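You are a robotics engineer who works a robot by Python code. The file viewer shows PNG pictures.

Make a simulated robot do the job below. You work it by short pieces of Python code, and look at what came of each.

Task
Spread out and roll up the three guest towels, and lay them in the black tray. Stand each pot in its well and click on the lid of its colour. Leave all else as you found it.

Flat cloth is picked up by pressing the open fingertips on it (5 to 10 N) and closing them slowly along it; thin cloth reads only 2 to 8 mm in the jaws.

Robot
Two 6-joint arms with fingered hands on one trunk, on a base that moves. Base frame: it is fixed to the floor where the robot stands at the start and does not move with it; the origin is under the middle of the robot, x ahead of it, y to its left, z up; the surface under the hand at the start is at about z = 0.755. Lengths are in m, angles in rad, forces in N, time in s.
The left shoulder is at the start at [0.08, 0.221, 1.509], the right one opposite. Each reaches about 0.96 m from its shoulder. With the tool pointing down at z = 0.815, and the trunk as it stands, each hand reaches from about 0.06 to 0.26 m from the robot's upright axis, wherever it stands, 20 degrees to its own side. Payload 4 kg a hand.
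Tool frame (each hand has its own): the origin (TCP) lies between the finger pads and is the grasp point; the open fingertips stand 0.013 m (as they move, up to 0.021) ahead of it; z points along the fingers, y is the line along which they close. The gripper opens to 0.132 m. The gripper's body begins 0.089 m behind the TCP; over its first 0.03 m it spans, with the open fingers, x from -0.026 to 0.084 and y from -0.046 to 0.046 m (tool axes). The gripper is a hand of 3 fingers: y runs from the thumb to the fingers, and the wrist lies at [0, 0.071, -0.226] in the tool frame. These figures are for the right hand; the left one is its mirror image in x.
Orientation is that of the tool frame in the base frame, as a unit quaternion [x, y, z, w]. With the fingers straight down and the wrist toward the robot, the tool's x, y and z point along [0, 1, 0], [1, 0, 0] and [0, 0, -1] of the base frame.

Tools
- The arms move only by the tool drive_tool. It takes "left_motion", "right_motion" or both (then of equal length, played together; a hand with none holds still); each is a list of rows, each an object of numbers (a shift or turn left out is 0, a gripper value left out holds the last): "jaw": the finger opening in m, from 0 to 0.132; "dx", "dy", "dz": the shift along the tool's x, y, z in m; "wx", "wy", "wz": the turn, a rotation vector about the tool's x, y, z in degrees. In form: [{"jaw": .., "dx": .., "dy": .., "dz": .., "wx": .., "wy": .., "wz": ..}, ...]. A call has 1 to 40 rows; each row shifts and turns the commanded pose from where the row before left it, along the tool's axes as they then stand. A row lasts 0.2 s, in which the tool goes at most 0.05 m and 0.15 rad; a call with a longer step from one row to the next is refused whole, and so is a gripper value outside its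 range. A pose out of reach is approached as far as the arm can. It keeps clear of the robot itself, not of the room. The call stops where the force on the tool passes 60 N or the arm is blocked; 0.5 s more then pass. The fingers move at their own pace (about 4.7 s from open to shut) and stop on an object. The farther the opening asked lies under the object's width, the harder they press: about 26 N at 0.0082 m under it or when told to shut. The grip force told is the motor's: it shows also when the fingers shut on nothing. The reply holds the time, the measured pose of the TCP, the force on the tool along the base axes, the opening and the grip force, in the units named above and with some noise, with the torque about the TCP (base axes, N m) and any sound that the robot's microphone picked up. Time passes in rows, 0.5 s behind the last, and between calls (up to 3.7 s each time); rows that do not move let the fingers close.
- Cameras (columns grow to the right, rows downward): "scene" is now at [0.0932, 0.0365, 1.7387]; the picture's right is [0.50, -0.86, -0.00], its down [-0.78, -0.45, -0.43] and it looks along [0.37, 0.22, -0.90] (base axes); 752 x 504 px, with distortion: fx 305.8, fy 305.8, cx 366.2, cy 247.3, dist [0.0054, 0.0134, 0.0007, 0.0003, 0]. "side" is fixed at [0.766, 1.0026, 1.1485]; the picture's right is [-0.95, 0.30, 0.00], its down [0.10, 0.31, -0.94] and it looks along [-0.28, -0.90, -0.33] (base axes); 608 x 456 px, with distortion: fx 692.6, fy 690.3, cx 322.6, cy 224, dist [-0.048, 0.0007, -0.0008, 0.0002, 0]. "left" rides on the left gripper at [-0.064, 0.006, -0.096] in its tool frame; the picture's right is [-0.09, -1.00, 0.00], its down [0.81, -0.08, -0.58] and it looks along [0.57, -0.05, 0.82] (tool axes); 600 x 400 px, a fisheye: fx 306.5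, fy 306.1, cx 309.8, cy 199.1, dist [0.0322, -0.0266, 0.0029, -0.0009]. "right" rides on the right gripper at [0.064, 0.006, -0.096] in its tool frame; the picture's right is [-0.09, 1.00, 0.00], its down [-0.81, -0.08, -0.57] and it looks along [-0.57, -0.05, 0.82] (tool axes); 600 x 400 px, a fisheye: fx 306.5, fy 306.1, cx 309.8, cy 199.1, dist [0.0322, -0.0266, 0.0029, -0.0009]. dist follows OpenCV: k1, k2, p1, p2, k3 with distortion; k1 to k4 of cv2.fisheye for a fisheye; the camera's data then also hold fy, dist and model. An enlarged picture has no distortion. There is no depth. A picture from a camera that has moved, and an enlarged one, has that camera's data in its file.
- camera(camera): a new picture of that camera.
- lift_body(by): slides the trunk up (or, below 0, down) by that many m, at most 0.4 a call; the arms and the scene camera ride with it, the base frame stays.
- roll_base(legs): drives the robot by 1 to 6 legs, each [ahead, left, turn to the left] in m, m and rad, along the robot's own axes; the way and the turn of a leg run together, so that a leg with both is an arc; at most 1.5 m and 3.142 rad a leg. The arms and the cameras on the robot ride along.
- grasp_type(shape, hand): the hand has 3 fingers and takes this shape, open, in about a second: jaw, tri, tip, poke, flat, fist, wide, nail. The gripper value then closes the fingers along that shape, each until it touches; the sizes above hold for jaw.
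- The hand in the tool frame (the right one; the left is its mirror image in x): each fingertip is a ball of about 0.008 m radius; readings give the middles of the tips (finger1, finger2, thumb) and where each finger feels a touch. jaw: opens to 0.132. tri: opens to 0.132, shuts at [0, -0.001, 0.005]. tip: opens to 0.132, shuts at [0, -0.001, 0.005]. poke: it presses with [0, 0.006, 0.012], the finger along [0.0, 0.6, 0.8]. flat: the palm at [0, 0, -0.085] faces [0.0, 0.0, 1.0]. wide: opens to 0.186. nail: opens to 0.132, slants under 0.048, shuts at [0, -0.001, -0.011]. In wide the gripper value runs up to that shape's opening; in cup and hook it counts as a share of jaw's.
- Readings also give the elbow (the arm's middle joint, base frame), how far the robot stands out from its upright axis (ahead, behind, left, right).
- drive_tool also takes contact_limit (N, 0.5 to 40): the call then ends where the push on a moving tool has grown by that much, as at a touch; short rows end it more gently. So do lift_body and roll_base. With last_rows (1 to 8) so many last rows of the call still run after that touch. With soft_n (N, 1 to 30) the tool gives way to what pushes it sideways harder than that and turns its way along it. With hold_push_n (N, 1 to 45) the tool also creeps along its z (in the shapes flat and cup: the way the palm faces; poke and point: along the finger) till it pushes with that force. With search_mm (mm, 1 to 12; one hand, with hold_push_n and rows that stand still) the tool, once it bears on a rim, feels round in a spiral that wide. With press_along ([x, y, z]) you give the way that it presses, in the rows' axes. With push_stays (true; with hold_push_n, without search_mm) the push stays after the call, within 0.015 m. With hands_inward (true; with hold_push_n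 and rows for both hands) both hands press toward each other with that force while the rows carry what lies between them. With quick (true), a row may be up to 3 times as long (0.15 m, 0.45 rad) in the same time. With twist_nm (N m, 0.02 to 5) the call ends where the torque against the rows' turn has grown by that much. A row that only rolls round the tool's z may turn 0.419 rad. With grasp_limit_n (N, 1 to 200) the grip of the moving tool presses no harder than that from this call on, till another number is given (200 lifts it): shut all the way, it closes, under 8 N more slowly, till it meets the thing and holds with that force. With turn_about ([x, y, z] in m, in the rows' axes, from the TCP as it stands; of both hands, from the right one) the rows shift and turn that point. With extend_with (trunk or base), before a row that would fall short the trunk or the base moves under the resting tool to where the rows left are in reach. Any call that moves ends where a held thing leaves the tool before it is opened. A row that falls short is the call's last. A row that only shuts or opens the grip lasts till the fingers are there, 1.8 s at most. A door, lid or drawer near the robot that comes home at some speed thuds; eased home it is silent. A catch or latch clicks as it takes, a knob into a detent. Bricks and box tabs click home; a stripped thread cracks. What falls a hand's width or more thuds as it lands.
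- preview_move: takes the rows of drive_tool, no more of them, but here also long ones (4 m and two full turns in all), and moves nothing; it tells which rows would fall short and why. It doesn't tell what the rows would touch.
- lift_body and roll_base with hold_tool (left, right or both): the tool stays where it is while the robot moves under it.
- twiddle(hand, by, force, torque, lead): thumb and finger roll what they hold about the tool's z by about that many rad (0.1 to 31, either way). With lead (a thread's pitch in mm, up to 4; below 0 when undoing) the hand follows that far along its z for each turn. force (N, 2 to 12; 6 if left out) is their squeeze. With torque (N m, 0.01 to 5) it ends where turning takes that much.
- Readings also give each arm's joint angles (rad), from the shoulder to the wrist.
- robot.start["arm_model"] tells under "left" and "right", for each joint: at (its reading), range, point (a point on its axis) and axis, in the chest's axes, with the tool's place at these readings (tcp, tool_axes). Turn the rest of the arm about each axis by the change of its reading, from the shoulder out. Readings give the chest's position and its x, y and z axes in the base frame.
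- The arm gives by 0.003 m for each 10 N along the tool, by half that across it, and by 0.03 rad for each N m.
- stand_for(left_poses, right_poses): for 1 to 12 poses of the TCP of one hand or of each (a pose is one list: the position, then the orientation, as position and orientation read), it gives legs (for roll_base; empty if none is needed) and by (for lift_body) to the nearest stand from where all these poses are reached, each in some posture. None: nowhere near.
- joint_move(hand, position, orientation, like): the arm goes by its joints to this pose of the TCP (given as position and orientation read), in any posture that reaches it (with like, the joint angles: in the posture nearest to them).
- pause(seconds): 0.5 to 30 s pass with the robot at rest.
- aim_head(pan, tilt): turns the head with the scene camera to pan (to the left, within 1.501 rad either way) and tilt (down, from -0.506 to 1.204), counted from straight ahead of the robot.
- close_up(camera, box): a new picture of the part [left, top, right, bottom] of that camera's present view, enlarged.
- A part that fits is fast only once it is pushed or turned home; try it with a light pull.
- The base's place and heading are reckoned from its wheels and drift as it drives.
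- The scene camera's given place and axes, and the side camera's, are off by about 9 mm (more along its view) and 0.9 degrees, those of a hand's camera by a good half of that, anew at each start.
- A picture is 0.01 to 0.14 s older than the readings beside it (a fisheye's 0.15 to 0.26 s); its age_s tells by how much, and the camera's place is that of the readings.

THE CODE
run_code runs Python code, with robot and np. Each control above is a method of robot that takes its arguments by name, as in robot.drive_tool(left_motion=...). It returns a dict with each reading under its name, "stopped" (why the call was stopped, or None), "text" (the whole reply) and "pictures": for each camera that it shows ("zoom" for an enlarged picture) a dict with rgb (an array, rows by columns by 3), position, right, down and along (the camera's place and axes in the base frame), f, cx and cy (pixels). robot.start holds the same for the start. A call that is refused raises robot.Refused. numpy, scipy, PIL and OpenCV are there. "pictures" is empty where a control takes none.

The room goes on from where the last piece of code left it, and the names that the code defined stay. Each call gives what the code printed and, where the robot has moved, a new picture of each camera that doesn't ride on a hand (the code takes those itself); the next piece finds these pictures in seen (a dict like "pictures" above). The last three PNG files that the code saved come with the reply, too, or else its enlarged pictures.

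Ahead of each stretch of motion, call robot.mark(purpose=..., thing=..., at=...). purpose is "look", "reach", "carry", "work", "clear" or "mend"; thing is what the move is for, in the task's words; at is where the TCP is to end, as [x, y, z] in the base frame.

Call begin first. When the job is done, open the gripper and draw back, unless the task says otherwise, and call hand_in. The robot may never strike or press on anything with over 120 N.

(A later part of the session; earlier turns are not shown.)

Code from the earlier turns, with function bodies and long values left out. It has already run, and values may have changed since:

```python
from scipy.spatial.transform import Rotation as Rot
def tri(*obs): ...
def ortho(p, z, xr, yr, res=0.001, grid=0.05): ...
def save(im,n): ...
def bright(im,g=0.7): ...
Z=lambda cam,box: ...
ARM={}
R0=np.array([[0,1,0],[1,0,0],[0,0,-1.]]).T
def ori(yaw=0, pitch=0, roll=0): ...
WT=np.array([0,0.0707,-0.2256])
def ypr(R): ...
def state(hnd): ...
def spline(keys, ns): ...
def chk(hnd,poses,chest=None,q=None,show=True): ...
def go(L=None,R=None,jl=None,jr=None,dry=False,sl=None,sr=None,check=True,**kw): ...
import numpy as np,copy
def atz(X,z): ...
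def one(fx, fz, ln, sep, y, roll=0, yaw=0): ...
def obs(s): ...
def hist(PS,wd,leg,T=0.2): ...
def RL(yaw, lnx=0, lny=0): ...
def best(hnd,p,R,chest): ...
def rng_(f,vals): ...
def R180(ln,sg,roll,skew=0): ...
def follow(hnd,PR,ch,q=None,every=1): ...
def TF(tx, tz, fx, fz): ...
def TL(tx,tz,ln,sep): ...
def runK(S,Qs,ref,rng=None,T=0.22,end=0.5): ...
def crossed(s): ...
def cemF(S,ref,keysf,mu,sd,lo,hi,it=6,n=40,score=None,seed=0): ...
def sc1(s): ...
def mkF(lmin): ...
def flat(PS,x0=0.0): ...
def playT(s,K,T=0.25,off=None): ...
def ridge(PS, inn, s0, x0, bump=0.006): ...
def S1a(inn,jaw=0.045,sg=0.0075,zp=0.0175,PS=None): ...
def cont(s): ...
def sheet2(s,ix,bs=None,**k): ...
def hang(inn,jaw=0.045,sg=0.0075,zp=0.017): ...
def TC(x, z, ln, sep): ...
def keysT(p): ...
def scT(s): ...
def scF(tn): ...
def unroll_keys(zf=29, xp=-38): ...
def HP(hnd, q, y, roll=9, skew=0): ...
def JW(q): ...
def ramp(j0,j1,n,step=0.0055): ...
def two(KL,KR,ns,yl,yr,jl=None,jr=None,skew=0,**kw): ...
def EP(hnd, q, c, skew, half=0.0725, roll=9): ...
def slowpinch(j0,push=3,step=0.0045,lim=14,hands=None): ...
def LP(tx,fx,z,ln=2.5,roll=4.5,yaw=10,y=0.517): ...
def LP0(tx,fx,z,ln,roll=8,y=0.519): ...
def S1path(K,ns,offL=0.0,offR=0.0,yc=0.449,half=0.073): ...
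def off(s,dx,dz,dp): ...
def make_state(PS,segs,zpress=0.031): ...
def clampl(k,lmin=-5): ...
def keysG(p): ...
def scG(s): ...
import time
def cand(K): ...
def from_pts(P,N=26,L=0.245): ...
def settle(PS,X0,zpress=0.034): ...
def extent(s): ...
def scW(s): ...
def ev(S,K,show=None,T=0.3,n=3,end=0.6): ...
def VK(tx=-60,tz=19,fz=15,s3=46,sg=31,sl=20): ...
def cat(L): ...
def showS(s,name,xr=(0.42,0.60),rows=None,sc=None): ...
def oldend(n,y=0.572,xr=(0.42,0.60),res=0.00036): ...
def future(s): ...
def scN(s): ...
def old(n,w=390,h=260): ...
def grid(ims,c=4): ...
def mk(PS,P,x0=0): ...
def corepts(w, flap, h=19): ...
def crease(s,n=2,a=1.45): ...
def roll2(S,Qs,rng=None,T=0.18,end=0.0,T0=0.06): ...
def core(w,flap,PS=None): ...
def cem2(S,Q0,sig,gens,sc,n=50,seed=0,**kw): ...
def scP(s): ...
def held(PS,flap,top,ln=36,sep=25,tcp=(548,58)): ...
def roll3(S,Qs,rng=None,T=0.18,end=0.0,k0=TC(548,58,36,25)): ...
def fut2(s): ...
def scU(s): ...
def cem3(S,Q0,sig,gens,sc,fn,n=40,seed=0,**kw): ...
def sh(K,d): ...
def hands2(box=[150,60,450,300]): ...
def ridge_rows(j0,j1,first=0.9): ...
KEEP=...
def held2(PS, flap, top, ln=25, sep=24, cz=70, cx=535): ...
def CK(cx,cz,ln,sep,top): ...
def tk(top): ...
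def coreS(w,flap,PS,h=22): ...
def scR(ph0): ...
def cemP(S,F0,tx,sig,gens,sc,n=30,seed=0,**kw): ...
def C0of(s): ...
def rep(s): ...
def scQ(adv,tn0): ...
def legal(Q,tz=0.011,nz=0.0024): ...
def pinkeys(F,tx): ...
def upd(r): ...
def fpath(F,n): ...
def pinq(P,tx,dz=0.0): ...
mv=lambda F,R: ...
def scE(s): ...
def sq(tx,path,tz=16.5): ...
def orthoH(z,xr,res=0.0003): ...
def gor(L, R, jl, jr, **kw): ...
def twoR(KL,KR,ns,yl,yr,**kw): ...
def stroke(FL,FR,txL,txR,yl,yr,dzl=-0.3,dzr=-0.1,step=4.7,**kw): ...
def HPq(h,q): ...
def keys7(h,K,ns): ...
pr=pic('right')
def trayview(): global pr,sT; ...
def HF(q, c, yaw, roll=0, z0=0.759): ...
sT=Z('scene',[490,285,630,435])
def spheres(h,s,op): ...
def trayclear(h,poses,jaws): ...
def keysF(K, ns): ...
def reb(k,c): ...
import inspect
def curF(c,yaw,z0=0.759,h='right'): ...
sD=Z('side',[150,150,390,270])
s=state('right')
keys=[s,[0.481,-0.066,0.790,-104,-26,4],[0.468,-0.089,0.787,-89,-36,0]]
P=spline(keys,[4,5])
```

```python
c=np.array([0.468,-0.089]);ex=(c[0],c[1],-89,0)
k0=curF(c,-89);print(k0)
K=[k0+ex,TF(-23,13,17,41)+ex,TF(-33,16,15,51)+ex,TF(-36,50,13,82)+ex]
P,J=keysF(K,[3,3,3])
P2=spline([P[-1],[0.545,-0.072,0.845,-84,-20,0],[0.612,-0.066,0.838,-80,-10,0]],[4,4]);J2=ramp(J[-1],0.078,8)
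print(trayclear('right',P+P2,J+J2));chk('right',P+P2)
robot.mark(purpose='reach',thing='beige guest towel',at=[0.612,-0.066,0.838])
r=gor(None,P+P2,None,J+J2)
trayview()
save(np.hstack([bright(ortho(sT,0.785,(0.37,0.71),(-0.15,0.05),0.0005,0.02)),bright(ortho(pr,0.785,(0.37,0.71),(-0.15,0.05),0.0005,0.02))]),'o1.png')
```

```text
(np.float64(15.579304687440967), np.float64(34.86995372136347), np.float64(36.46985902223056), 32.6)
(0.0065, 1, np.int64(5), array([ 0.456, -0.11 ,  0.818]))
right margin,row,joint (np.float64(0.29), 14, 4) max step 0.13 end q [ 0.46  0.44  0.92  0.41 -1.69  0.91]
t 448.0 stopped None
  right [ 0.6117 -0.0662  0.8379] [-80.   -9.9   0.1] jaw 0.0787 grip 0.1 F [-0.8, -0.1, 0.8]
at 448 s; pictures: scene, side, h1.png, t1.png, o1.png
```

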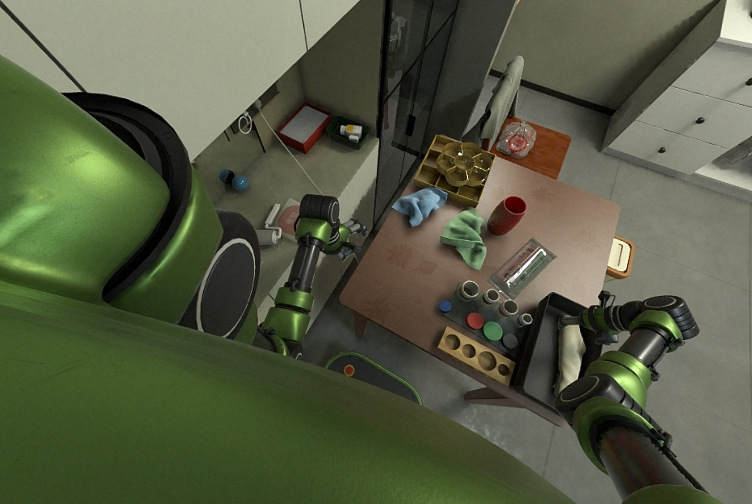

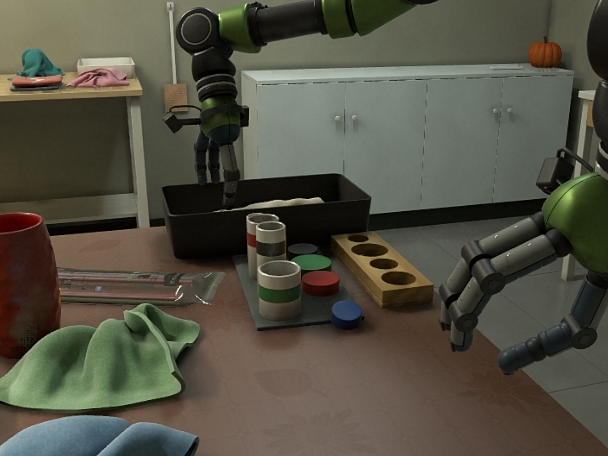

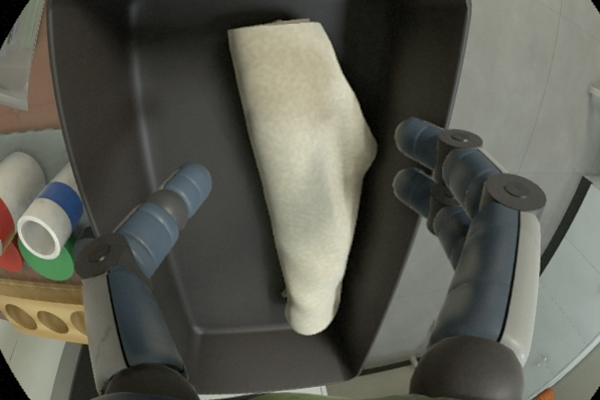

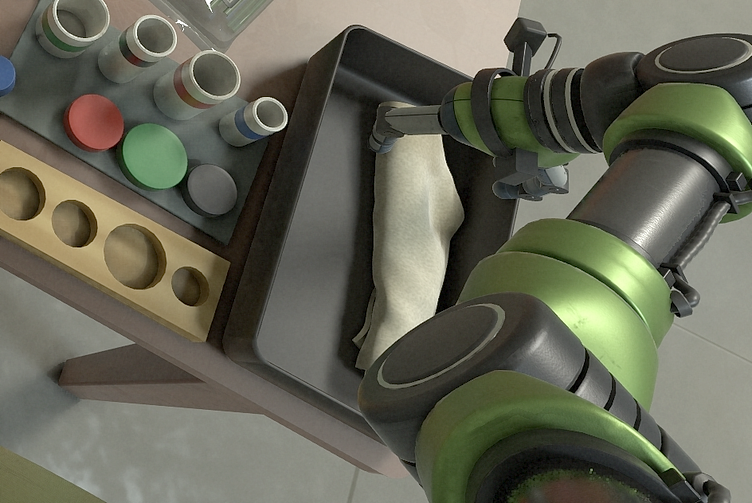

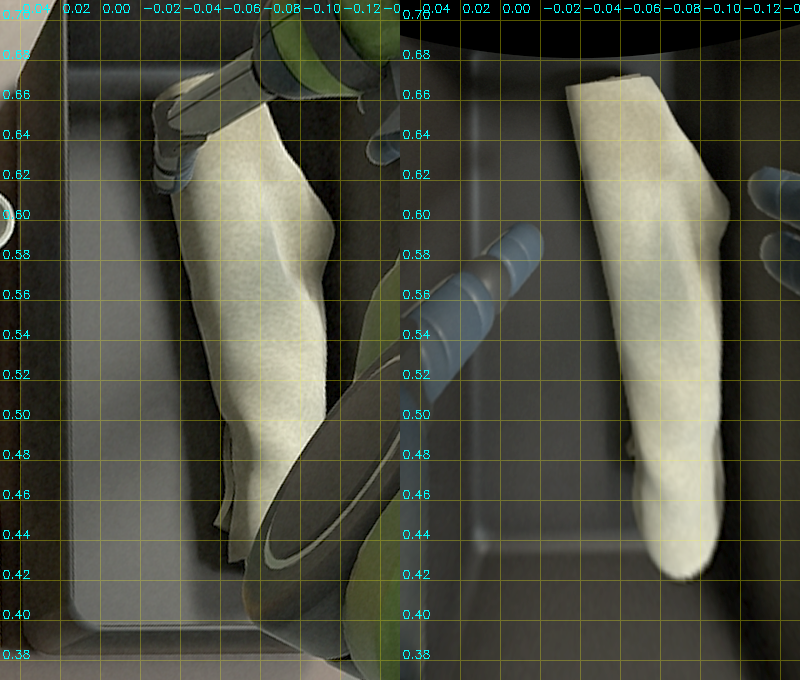

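```python
c=np.array([0.622,-0.065]);ex=(c[0],c[1],-80,0)
k0=curF(c,-80);print(k0)
K=[k0+ex,TF(-38,13,41,36)+ex,TF(-28,14,26,33)+ex,TF(-16,15,15,31)+ex]
P,J=keysF(K,[4,4,5]);print(trayclear('right',P,J));chk('right',P)
for p,j in zip(P,J):print(np.round(p,3),round(j,3),trayclear('right',[p],j))
P2=spline([P[-1],[0.624,-0.089,0.786,-93,-35,0]],[5]);print(trayclear('right',P2,0.018));chk('right',P2)
```

```text
(np.float64(47.05715102129829), np.float64(82.66259388778066), np.float64(9.914137115894263), 95.2)
(0.0013, 1, np.int64(5), array([ 0.619, -0.116,  0.83 ]))
right margin,row,joint (np.float64(0.42), 0, 4) max step 0.14 end q [ 0.33  0.4   0.82  0.2  -1.34  1.01]
[  0.622  -0.065   0.82  -80.    -11.815   0.   ] 0.077 (0.0049, 0, np.int64(7), array([ 0.618, -0.114,  0.831]))
[  0.622  -0.065   0.804 -80.    -13.535   0.   ] 0.074 (0.0013, 0, np.int64(5), array([ 0.619, -0.116,  0.83 ]))
[  0.622  -0.065   0.793 -80.    -15.024   0.   ] 0.07 (0.0018, 0, np.int64(5), array([ 0.619, -0.115,  0.819]))
[  0.622  -0.065   0.788 -80.    -16.232   0.   ] 0.066 (0.0029, 0, np.int64(5), array([ 0.618, -0.113,  0.814]))
[  0.622  -0.065   0.787 -80.    -17.121   0.   ] 0.06 (0.0048, 0, np.int64(5), array([ 0.618, -0.111,  0.813]))
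[  0.622  -0.064   0.787 -80.    -17.815   0.   ] 0.054 (0.0075, 0, np.int64(5), array([ 0.617, -0.109,  0.813]))
[  0.622  -0.063   0.787 -80.    -18.505   0.   ] 0.047 (0.0109, 0, np.int64(5), array([ 0.617, -0.105,  0.812]))
[  0.622  -0.063   0.787 -80.    -19.385   0.   ] 0.041 (0.0144, 0, np.int64(5), array([ 0.616, -0.102,  0.811]))
[  0.622  -0.062   0.787 -80.    -20.549   0.   ] 0.036 (0.0172, 0, np.int64(5), array([ 0.616, -0.099,  0.811]))
[  0.622  -0.062   0.786 -80.    -21.947   0.   ] 0.031 (0.02, 0, np.int64(21), array([ 0.611, -0.001,  0.808]))
[  0.621  -0.062   0.786 -80.    -23.555   0.   ] 0.026 (0.0203, 0, np.int64(21), array([ 0.611, -0.001,  0.806]))
[  0.622  -0.062   0.786 -80.    -25.347   0.   ] 0.022 (0.0206, 0, np.int64(21), array([ 0.611, -0.002,  0.804]))
[  0.622  -0.062   0.786 -80.    -27.3     0.   ] 0.018 (0.0211, 0, np.int64(21), array([ 0.611, -0.002,  0.802]))
(0.0053, 4, np.int64(14), array([ 0.635, -0.111,  0.813]))
right margin,row,joint (np.float64(0.65), 4, 2) max step 0.39 end q [ 0.31  0.47  0.68  0.09 -1.18  1.27]
at 448 s; pictures: none, as the robot has not moved
```

```python
K=[k0+ex,TF(-39,38,38,62)+ex,TF(-38,13,38,38)+ex,TF(-28,14,26,33)+ex,TF(-16,15,15,31)+ex]
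P,J=keysF(K,[2,2,3,5]);print(trayclear('right',P,J))
P2=spline([P[-1],[0.624,-0.090,0.786,-93,-35,0]],[5]);print(trayclear('right',P2,0.018))
robot.mark(purpose='carry',thing='beige guest towel',at=[0.624,-0.090,0.786])
r=gor(None,P+[P[-1]]+P2,None,J+[J[-1]]*6)
trayview()
save(np.hstack([bright(ortho(sT,0.785,(0.37,0.71),(-0.15,0.05),0.0005,0.02)),bright(ortho(pr,0.785,(0.37,0.71),(-0.15,0.05),0.0005,0.02))]),'o1.png')
```

```text
(0.0061, 3, np.int64(5), array([ 0.618, -0.11 ,  0.817]))
(0.0043, 4, np.int64(14), array([ 0.635, -0.112,  0.813]))
t 452.3 stopped None
  right [ 0.6245 -0.0894  0.7858] [-92.7 -35.1  -0.2] jaw 0.0149 grip 0.6 F [-0.5, 0.4, 1.2]
at 452 s; pictures: scene, side, h1.png, t1.png, o1.png
```

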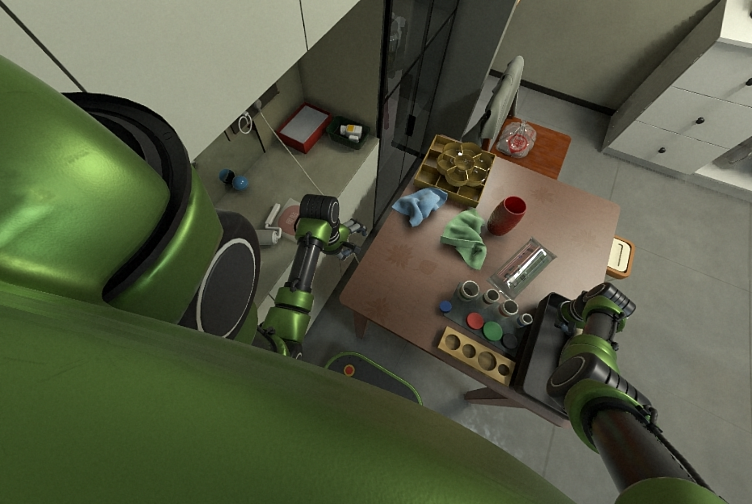

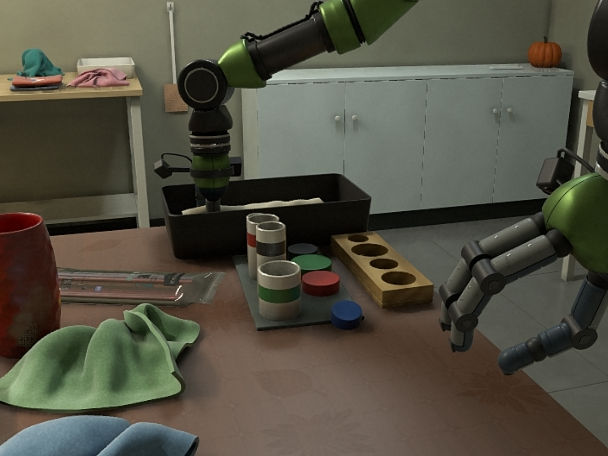

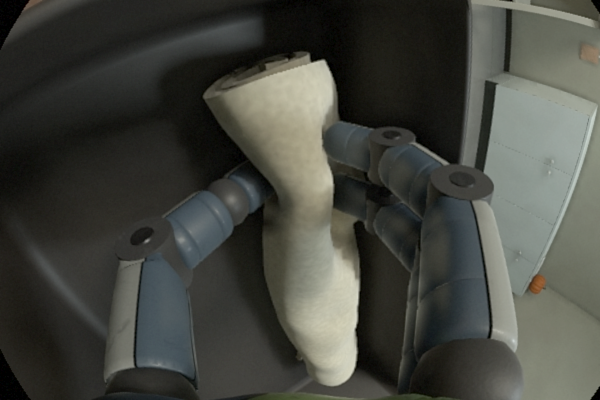

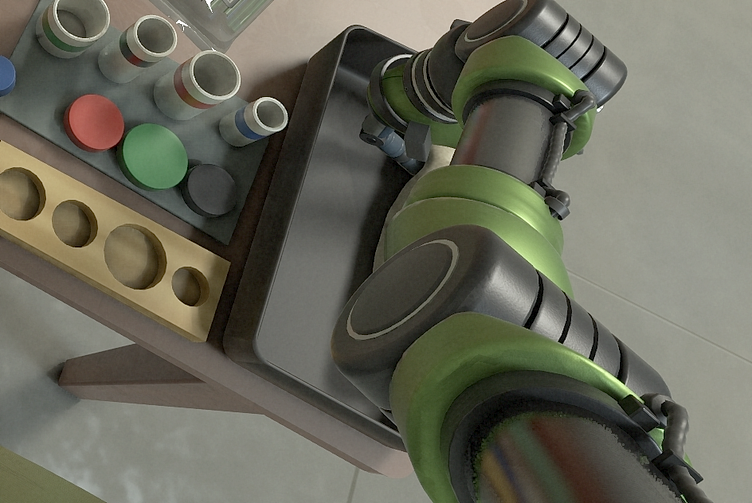

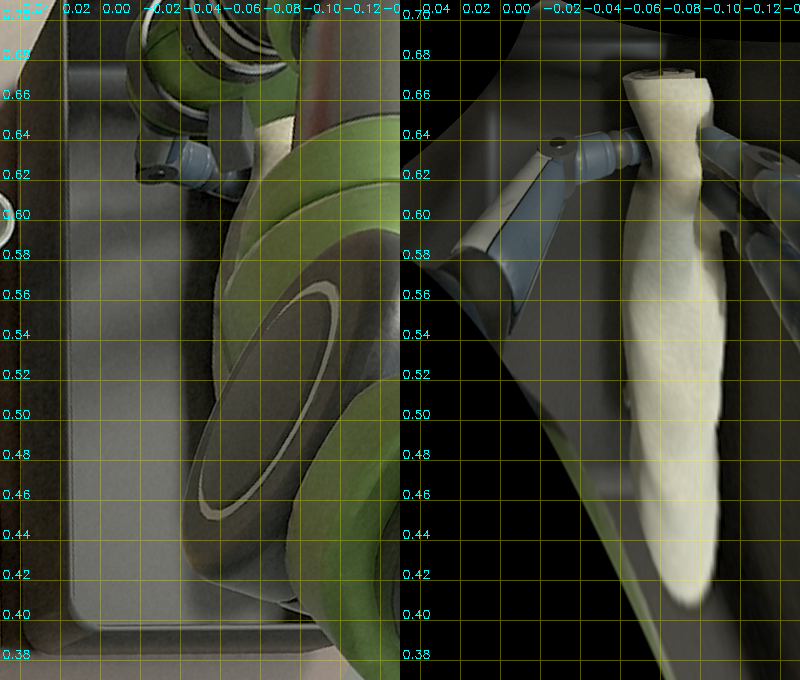

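```python
c=np.array([0.6245,-0.0894]);ex=(c[0],c[1],-92.7,0)
k0=curF(c,-92.7);print(k0)
K=[k0+ex,TF(-23,13,17,41)+ex,TF(-33,16,15,51)+ex,TF(-36,50,13,82)+ex]
P,J=keysF(K,[3,3,3])
P2=spline([P[-1],[0.612,-0.055,0.885,-80,-28,0],[0.60,0.0,0.94,-62,-24,-6]],[3,3]);J2=[J[-1]]*6
print(trayclear('right',P+P2,J+J2));chk('right',P+P2)
robot.mark(purpose='clear',thing='beige guest towel',at=[0.60,0.0,0.94])
r=gor(None,P+P2,None,J+J2)
trayview()
save(np.hstack([bright(ortho(sT,0.785,(0.37,0.71),(-0.15,0.05),0.0005,0.02)),bright(ortho(pr,0.785,(0.37,0.71),(-0.15,0.05),0.0005,0.02))]),'o1.png')
```

```text
(np.float64(15.436077131155242), np.float64(32.13549649058329), np.float64(35.06134724506542), 31.4)
(0.0057, 1, np.int64(14), array([ 0.636, -0.111,  0.818]))
right margin,row,joint (np.float64(0.0), 14, 4) max step 0.13 end q [ 0.22  0.24  1.52  0.17 -2.    0.97]
t 455.9 stopped None
  right [ 0.5987 -0.0009  0.9401] [-62.2 -23.9  -5.6] jaw 0.0412 grip 0.0 F [-0.5, 0.2, 0.6]
at 456 s; pictures: scene, side, h1.png, t1.png, o1.png
```

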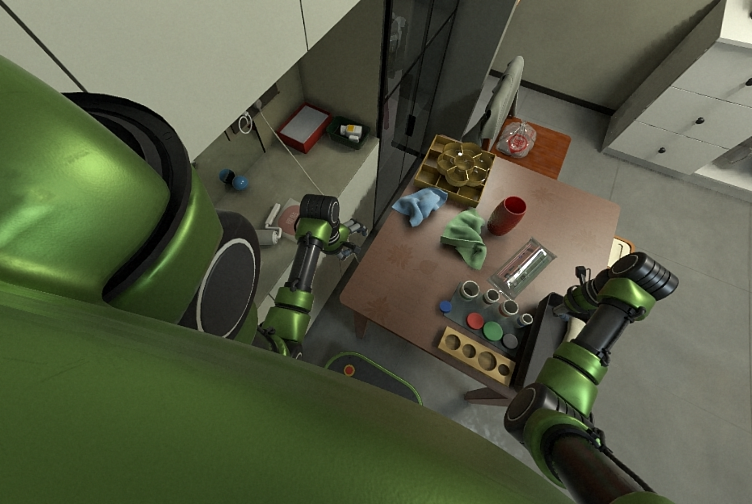

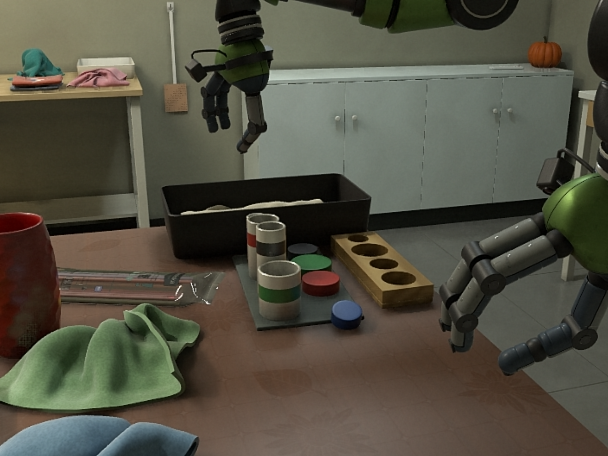

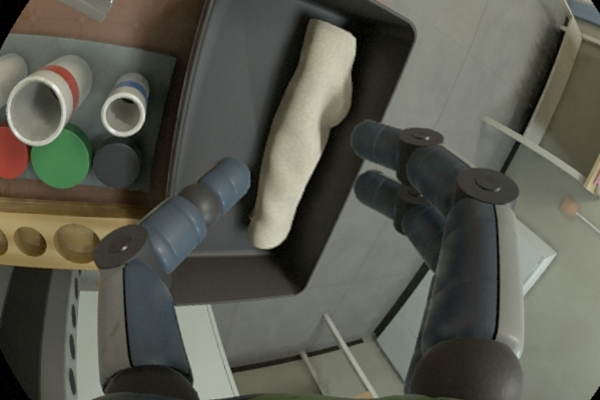

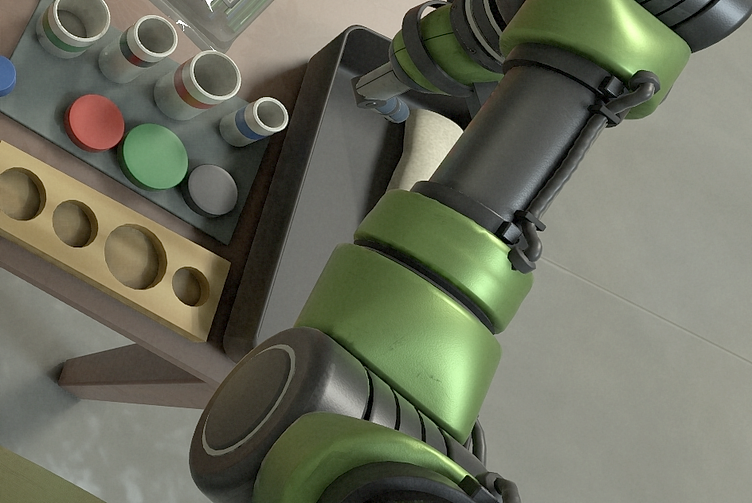

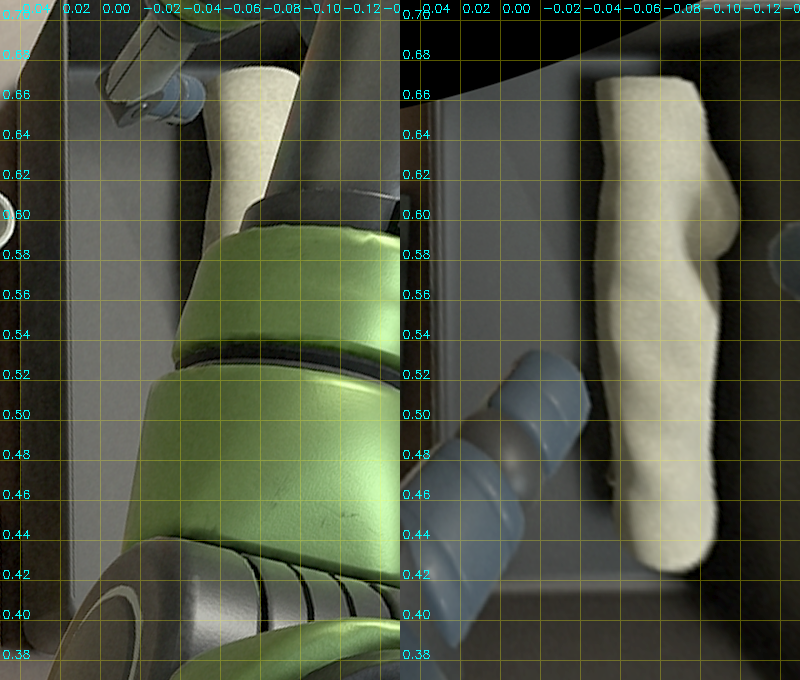

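```python
KEEP['trayR1']=pr
sG=Z('scene',[385,180,505,280]);dG=Z('side',[0,280,240,456])
save(bright(sG['rgb']),'g1.png');save(bright(dG['rgb']),'g2.png')
save(bright(ortho(sG,0.762,(0.65,0.97),(0.19,0.66),0.0005,0.02)),'o1.png')
```

```text
at 456 s; pictures: g1.png, g2.png, o1.png
```

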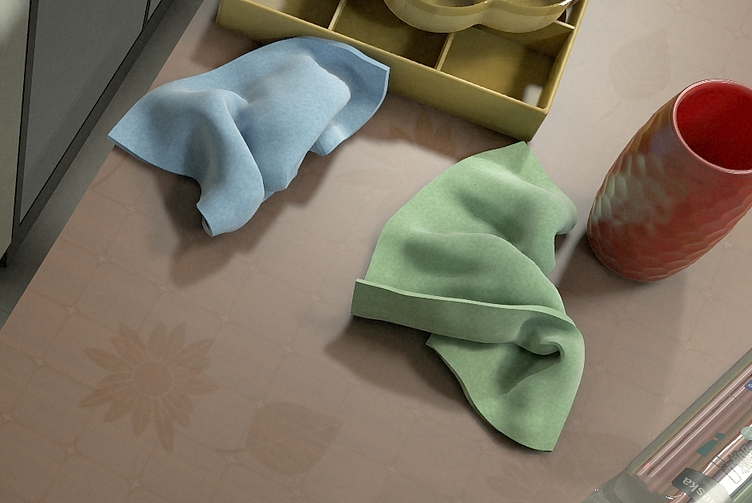

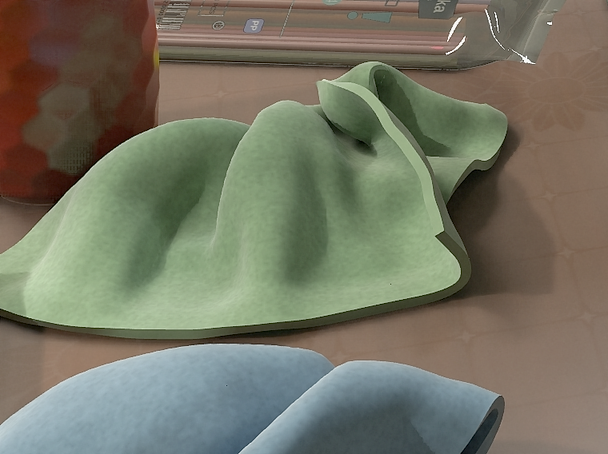

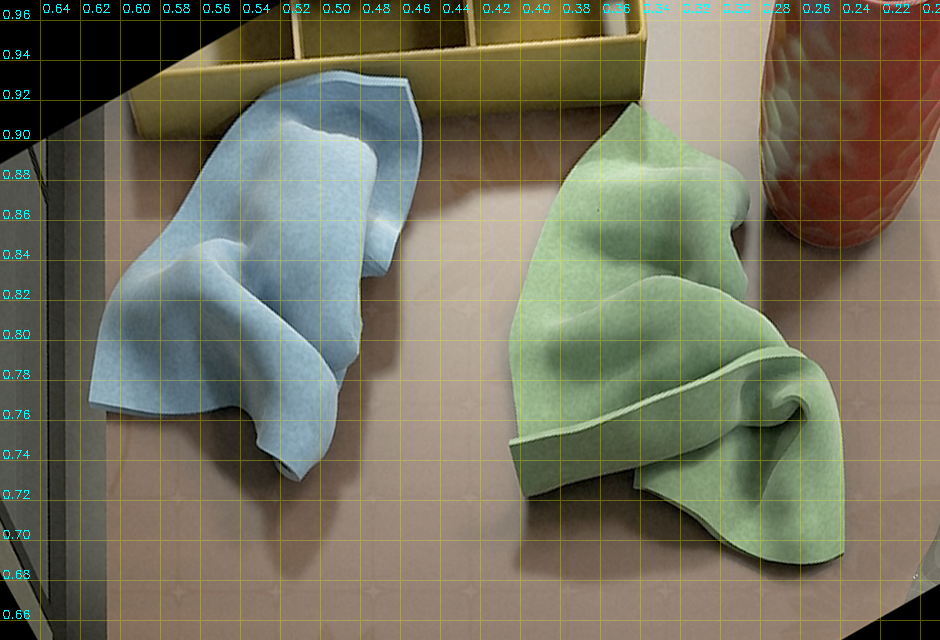

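```python
sG2=Z('scene',[434,222,498,276]);dG2=Z('side',[110,290,220,400])
save(bright(sG2['rgb']),'g1.png');save(bright(dG2['rgb']),'g2.png');print(sG2['rgb'].shape,dG2['rgb'].shape)
```

```text
(503, 752, 3) (454, 608, 3)
at 456 s; pictures: g1.png, g2.png
```

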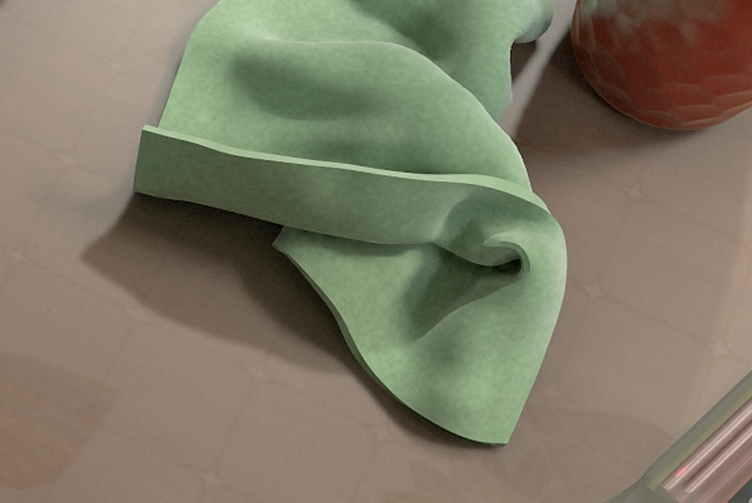

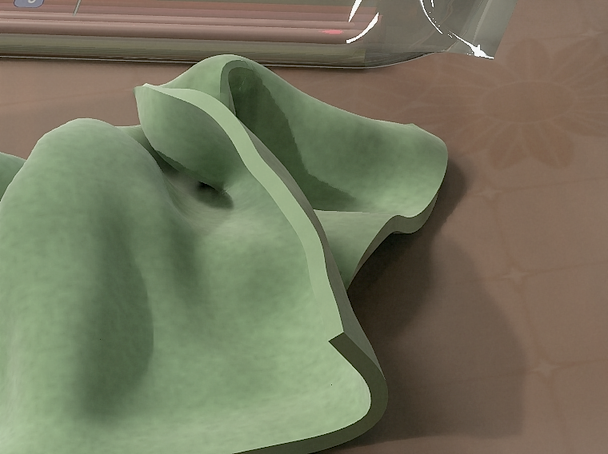

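```python
for n,a,b in[('A',(146,127),(335,338)),('C',(508,442),(413,125)),('wall top',(470,178),(165,92)),('peak',(505,240),(232,60))]:
    X,e=tri((sG2,a),(dG2,b));print(n,np.round(X,4),np.round(e,4))
def epi(p1,uv,p2,curve):
    # best match of uv (in p1) along a polyline in p2
    c=np.array(curve,float);t=np.linspace(0,len(c)-1,200);pts=np.c_[np.interp(t,np.arange(len(c)),c[:,0]),np.interp(t,np.arange(len(c)),c[:,1])]
    res=[tri((p1,uv),(p2,q)) for q in pts];i=int(np.argmin([sum(r[1]) for r in res]));return np.round(res[i][0],4),round(sum(res[i][1]),4),np.round(pts[i])
cd=[(413,125),(432,133),(446,150),(444,175),(430,203),(412,216),(395,216),(375,238),(345,280)]
for uv in[(480,441),(440,426),(400,397),(365,360),(340,315),(310,278),(280,243)]:print('CD',uv,epi(sG2,uv,dG2,cd))
ac=[(335,338),(330,300),(318,250),(295,208),(262,165),(232,125),(195,97),(165,90),(140,88)]
for uv in[(180,135),(220,149),(260,157),(320,163),(400,173)]:print('AC',uv,epi(sG2,uv,dG2,ac))
ca=[(413,125),(370,120),(325,104),(280,80),(245,58),(220,55),(195,65),(160,84)]
for uv in[(520,415),(535,380),(550,335),(562,290)]:print('CA',uv,epi(sG2,uv,dG2,ca))
```

```text
A [0.733  0.4039 0.7899] [0.0006 0.0006]
C [0.6965 0.2369 0.7595] [0.0003 0.0003]
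wall top [0.7651 0.292  0.8051] [0.0023 0.0023]
peak [0.7473 0.2721 0.8037] [0.0012 0.0012]
CD (480, 441) (array([0.7082, 0.2414, 0.7286]), 0.0, array([382., 230.]))
CD (440, 426) (array([0.6991, 0.2586, 0.7422]), 0.0, array([417., 212.]))
CD (400, 397) (array([0.6965, 0.2772, 0.7545]), 0.0009, array([430., 202.]))
CD (365, 360) (array([0.6985, 0.2951, 0.7643]), 0.0005, array([430., 202.]))
CD (340, 315) (array([0.6961, 0.3123, 0.7902]), 0.0, array([443., 146.]))
CD (310, 278) (array([0.7111, 0.3265, 0.7786]), 0.0, array([395., 216.]))
CD (280, 243) (array([0.7166, 0.3418, 0.7827]), 0.0, array([380., 233.]))
AC (180, 135) (array([0.7333, 0.3917, 0.7937]), 0.0, array([330., 300.]))
AC (220, 149) (array([0.7339, 0.3765, 0.7959]), 0.0001, array([321., 262.]))
AC (260, 157) (array([0.7364, 0.3624, 0.7987]), 0.0001, array([305., 226.]))
AC (320, 163) (array([0.7425, 0.3425, 0.8025]), 0.0002, array([273., 180.]))
AC (400, 173) (array([0.751 , 0.3157, 0.8063]), 0.0001, array([231., 124.]))
CA (520, 415) (array([0.7065, 0.2375, 0.7628]), 0.0002, array([380., 121.]))
CA (535, 380) (array([0.7189, 0.2385, 0.7693]), 0.0002, array([336., 108.]))
CA (550, 335) (array([0.7322, 0.2417, 0.7803]), 0.0001, array([288.,  84.]))
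CA (562, 290) (array([0.744 , 0.246 , 0.7925]), 0.0, array([245.,  58.]))
at 456 s; pictures: none, as the robot has not moved
```

```python
print(robot.start['text'][:1800])
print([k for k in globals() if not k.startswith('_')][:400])
for h in ARM:print(h,ARM[h]['rg'],ARM[h]['pt'][1],np.linalg.norm(ARM[h]['pt'][2]-ARM[h]['pt'][1]),np.linalg.norm(ARM[h]['pt'][4]-ARM[h]['pt'][2]))
print(WT)
```

```text
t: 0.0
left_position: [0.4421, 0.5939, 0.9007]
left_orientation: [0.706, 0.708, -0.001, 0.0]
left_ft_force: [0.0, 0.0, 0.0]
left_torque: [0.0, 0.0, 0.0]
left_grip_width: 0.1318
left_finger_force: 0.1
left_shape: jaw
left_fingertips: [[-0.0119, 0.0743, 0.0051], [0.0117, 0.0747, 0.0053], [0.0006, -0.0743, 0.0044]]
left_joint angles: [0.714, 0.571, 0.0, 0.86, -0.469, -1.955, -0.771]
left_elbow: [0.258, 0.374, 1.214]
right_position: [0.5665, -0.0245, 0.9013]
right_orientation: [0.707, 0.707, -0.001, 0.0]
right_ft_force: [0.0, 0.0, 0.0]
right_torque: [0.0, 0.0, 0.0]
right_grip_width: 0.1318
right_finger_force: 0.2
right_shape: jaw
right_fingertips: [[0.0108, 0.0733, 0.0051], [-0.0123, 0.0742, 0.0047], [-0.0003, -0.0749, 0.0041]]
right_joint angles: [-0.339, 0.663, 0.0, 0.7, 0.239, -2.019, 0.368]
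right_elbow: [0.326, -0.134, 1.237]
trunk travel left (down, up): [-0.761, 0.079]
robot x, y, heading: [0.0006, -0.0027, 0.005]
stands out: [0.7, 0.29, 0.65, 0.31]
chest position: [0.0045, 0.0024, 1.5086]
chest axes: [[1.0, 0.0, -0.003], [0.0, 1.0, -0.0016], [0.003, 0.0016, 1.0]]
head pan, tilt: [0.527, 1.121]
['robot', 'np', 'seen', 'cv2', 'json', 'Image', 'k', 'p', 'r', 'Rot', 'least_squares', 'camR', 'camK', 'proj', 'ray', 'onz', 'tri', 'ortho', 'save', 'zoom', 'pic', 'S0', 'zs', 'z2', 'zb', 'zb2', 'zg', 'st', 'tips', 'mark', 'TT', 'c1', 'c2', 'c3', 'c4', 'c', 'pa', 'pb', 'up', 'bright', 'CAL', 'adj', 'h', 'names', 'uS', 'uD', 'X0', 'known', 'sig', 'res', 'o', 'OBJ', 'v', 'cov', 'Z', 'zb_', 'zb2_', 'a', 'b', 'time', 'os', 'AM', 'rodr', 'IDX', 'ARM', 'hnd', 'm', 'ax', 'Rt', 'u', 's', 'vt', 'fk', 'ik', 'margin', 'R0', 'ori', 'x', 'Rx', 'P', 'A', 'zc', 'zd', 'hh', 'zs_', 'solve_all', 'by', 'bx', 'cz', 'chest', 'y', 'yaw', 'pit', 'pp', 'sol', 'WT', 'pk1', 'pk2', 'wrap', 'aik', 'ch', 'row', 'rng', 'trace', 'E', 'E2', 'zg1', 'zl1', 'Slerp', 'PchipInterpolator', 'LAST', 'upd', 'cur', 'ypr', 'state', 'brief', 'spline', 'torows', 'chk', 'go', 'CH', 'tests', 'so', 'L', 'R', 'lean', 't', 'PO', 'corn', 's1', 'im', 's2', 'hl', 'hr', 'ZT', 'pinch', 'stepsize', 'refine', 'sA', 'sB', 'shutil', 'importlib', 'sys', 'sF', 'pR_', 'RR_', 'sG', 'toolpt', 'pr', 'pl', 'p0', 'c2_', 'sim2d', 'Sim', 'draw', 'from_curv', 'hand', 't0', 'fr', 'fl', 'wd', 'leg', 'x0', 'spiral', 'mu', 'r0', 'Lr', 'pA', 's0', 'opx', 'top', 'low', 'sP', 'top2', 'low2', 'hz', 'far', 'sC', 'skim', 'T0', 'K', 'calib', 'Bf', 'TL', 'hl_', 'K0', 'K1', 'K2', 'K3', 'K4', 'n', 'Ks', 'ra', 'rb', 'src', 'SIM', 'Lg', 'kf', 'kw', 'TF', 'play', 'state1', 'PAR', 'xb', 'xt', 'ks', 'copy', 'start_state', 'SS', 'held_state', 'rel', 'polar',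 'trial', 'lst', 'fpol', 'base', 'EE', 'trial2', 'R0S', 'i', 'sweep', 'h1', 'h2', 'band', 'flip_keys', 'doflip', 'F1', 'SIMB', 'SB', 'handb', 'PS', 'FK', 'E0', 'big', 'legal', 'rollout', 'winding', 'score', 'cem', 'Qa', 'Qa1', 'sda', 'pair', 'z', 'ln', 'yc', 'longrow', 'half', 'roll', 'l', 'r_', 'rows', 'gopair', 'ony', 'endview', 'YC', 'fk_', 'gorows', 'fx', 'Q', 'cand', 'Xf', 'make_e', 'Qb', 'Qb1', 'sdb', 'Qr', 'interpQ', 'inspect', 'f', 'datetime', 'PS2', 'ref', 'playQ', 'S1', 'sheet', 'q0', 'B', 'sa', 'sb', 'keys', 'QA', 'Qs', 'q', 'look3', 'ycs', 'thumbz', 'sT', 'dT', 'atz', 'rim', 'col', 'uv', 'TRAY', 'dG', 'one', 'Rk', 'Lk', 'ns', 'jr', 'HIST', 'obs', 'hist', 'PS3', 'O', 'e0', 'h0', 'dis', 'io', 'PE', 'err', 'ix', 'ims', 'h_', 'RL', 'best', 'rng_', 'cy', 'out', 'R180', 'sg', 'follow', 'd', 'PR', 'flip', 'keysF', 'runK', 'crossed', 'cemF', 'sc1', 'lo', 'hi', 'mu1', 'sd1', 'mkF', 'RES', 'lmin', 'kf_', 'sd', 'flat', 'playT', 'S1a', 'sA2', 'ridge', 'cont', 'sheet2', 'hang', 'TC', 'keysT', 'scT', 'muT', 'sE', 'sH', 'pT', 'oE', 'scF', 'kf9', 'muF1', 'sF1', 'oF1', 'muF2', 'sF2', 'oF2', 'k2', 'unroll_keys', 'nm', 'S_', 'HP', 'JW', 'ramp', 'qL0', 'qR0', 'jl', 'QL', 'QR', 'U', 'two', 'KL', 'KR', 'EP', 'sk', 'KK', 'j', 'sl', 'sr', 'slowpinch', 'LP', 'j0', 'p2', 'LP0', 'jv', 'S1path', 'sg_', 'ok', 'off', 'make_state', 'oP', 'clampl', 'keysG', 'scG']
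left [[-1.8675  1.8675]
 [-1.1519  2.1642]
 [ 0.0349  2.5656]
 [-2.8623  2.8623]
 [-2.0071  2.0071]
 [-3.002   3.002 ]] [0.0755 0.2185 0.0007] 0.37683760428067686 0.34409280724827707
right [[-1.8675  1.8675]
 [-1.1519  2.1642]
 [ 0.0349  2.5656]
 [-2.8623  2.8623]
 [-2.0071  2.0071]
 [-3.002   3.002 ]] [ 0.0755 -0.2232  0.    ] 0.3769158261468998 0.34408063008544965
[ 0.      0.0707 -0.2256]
at 456 s; pictures: none, as the robot has not moved
```

```python
def pairY(cx,cy,z,yaw,ln,half=0.0725,roll=9):
    out=[];a=np.radians(yaw);lf=np.array([-np.sin(a),np.cos(a)])
    for sg in(1,-1):
        R=Rot.from_euler('z',yaw,degrees=True).as_matrix()@Rot.from_euler('y',-ln,degrees=True).as_matrix()@Rot.from_euler('x',-sg*roll,degrees=True).as_matrix()@R0
        out.append(np.r_[np.array([cx,cy])+sg*half*lf,z,ypr(R)])
    return out
def bestB(h,s,base,cz):
    Rb=Rot.from_euler('z',-base[2],degrees=True).as_matrix()
    p=Rb@(np.array(s[:3])-[base[0],base[1],0]);return best(h,p,Rb@ori(*s[3:6]),[0.0035,0,cz])
def tdist(b):return np.hypot(max(0.364-b[0],0,b[0]-1.15),max(-0.131-b[1],0,b[1]-0.605))
def search(poses,heads,czs=(1.50,1.42,1.58)):
    out=[]
    for hd in heads:
        for bx in np.arange(-0.05,0.6,0.04):
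            for by in np.arange(-0.56,0.42,0.04):
                if tdist((bx,by))<0.29:continue
                dd=np.hypot(bx-0.54,by+0.03)
                if dd>0.72:continue
                for cz in czs:
                    m=9
                    for L,R in poses:
                        m=min(m,bestB('left',L,(bx,by,hd),cz)[0])
                        if m<0.05:break
                        m=min(m,bestB('right',R,(bx,by,hd),cz)[0])
                        if m<0.05:break
                    if m>=0.05:out.append((round(m,2),round(bx,2),round(by,2),hd,cz))
    return out
t0=time.time()
PG=[pairY(0.54,-0.005,0.787,90,35),pairY(0.54,-0.025,0.87,90,35)]
oG=search(PG,(0,20,35,50,70),(1.50,))
print(time.time()-t0,len(oG))
for hd in(0,20,35,50,70):
    o=[a for a in oG if a[3]==hd];print(hd,sorted(o,reverse=True)[:4],'nearest',sorted([a for a in o if a[0]>0.15],key=lambda a:-a[2])[:4])
```

```text
0.5957555770874023 137
0 [(np.float64(0.41), np.float64(0.07), np.float64(0.0), 0, 1.5), (np.float64(0.4), np.float64(0.07), np.float64(0.12), 0, 1.5), (np.float64(0.4), np.float64(0.07), np.float64(0.04), 0, 1.5), (np.float64(0.39), np.float64(0.07), np.float64(0.08), 0, 1.5)] nearest [(np.float64(0.4), np.float64(0.07), np.float64(0.12), 0, 1.5), (np.float64(0.39), np.float64(0.07), np.float64(0.08), 0, 1.5), (np.float64(0.4), np.float64(0.07), np.float64(0.04), 0, 1.5), (np.float64(0.41), np.float64(0.07), np.float64(0.0), 0, 1.5)]
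20 [(np.float64(0.39), np.float64(0.03), np.float64(-0.12), 20, 1.5), (np.float64(0.37), np.float64(0.03), np.float64(-0.08), 20, 1.5), (np.float64(0.36), np.float64(0.07), np.float64(-0.16), 20, 1.5), (np.float64(0.36), np.float64(0.03), np.float64(-0.04), 20, 1.5)] nearest [(np.float64(0.31), np.float64(0.07), np.float64(0.04), 20, 1.5), (np.float64(0.35), np.float64(0.03), np.float64(0.0), 20, 1.5), (np.float64(0.31), np.float64(0.07), np.float64(0.0), 20, 1.5), (np.float64(0.25), np.float64(-0.01), np.float64(-0.04), 20, 1.5)]
35 [(np.float64(0.44), np.float64(0.55), np.float64(-0.44), 35, 1.5), (np.float64(0.42), np.float64(0.51), np.float64(-0.44), 35, 1.5), (np.float64(0.41), np.float64(0.47), np.float64(-0.44), 35, 1.5), (np.float64(0.4), np.float64(0.43), np.float64(-0.44), 35, 1.5)] nearest [(np.float64(0.29), np.float64(0.07), np.float64(0.0), 35, 1.5), (np.float64(0.29), np.float64(0.07), np.float64(-0.04), 35, 1.5), (np.float64(0.31), np.float64(0.03), np.float64(-0.08), 35, 1.5), (np.float64(0.29), np.float64(0.07), np.float64(-0.08), 35, 1.5)]
50 [(np.float64(0.42), np.float64(0.59), np.float64(-0.44), 50, 1.5), (np.float64(0.42), np.float64(0.55), np.float64(-0.48), 50, 1.5), (np.float64(0.42), np.float64(0.51), np.float64(-0.48), 50, 1.5), (np.float64(0.4), np.float64(0.55), np.float64(-0.44), 50, 1.5)] nearest [(np.float64(0.28), np.float64(0.07), np.float64(-0.08), 50, 1.5), (np.float64(0.27), np.float64(0.07), np.float64(-0.12), 50, 1.5), (np.float64(0.27), np.float64(0.07), np.float64(-0.16), 50, 1.5), (np.float64(0.3), np.float64(0.03), np.float64(-0.2), 50, 1.5)]
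70 [(np.float64(0.4), np.float64(0.59), np.float64(-0.44), 70, 1.5), (np.float64(0.39), np.float64(0.55), np.float64(-0.48), 70, 1.5), (np.float64(0.39), np.float64(0.43), np.float64(-0.56), 70, 1.5), (np.float64(0.39), np.float64(0.23), np.float64(-0.56), 70, 1.5)] nearest [(np.float64(0.26), np.float64(0.11), np.float64(-0.28), 70, 1.5), (np.float64(0.27), np.float64(0.11), np.float64(-0.32), 70, 1.5), (np.float64(0.28), np.float64(0.11), np.float64(-0.36), 70, 1.5), (np.float64(0.27), np.float64(0.15), np.float64(-0.36), 70, 1.5)]
at 456 s; pictures: none, as the robot has not moved
```

```python
import linecache
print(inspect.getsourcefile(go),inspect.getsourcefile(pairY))
ks=[k for k in linecache.cache if k.startswith('<')];print(len(ks),ks[:3],ks[-3:])
```

```text
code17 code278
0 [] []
at 456 s; pictures: none, as the robot has not moved
```

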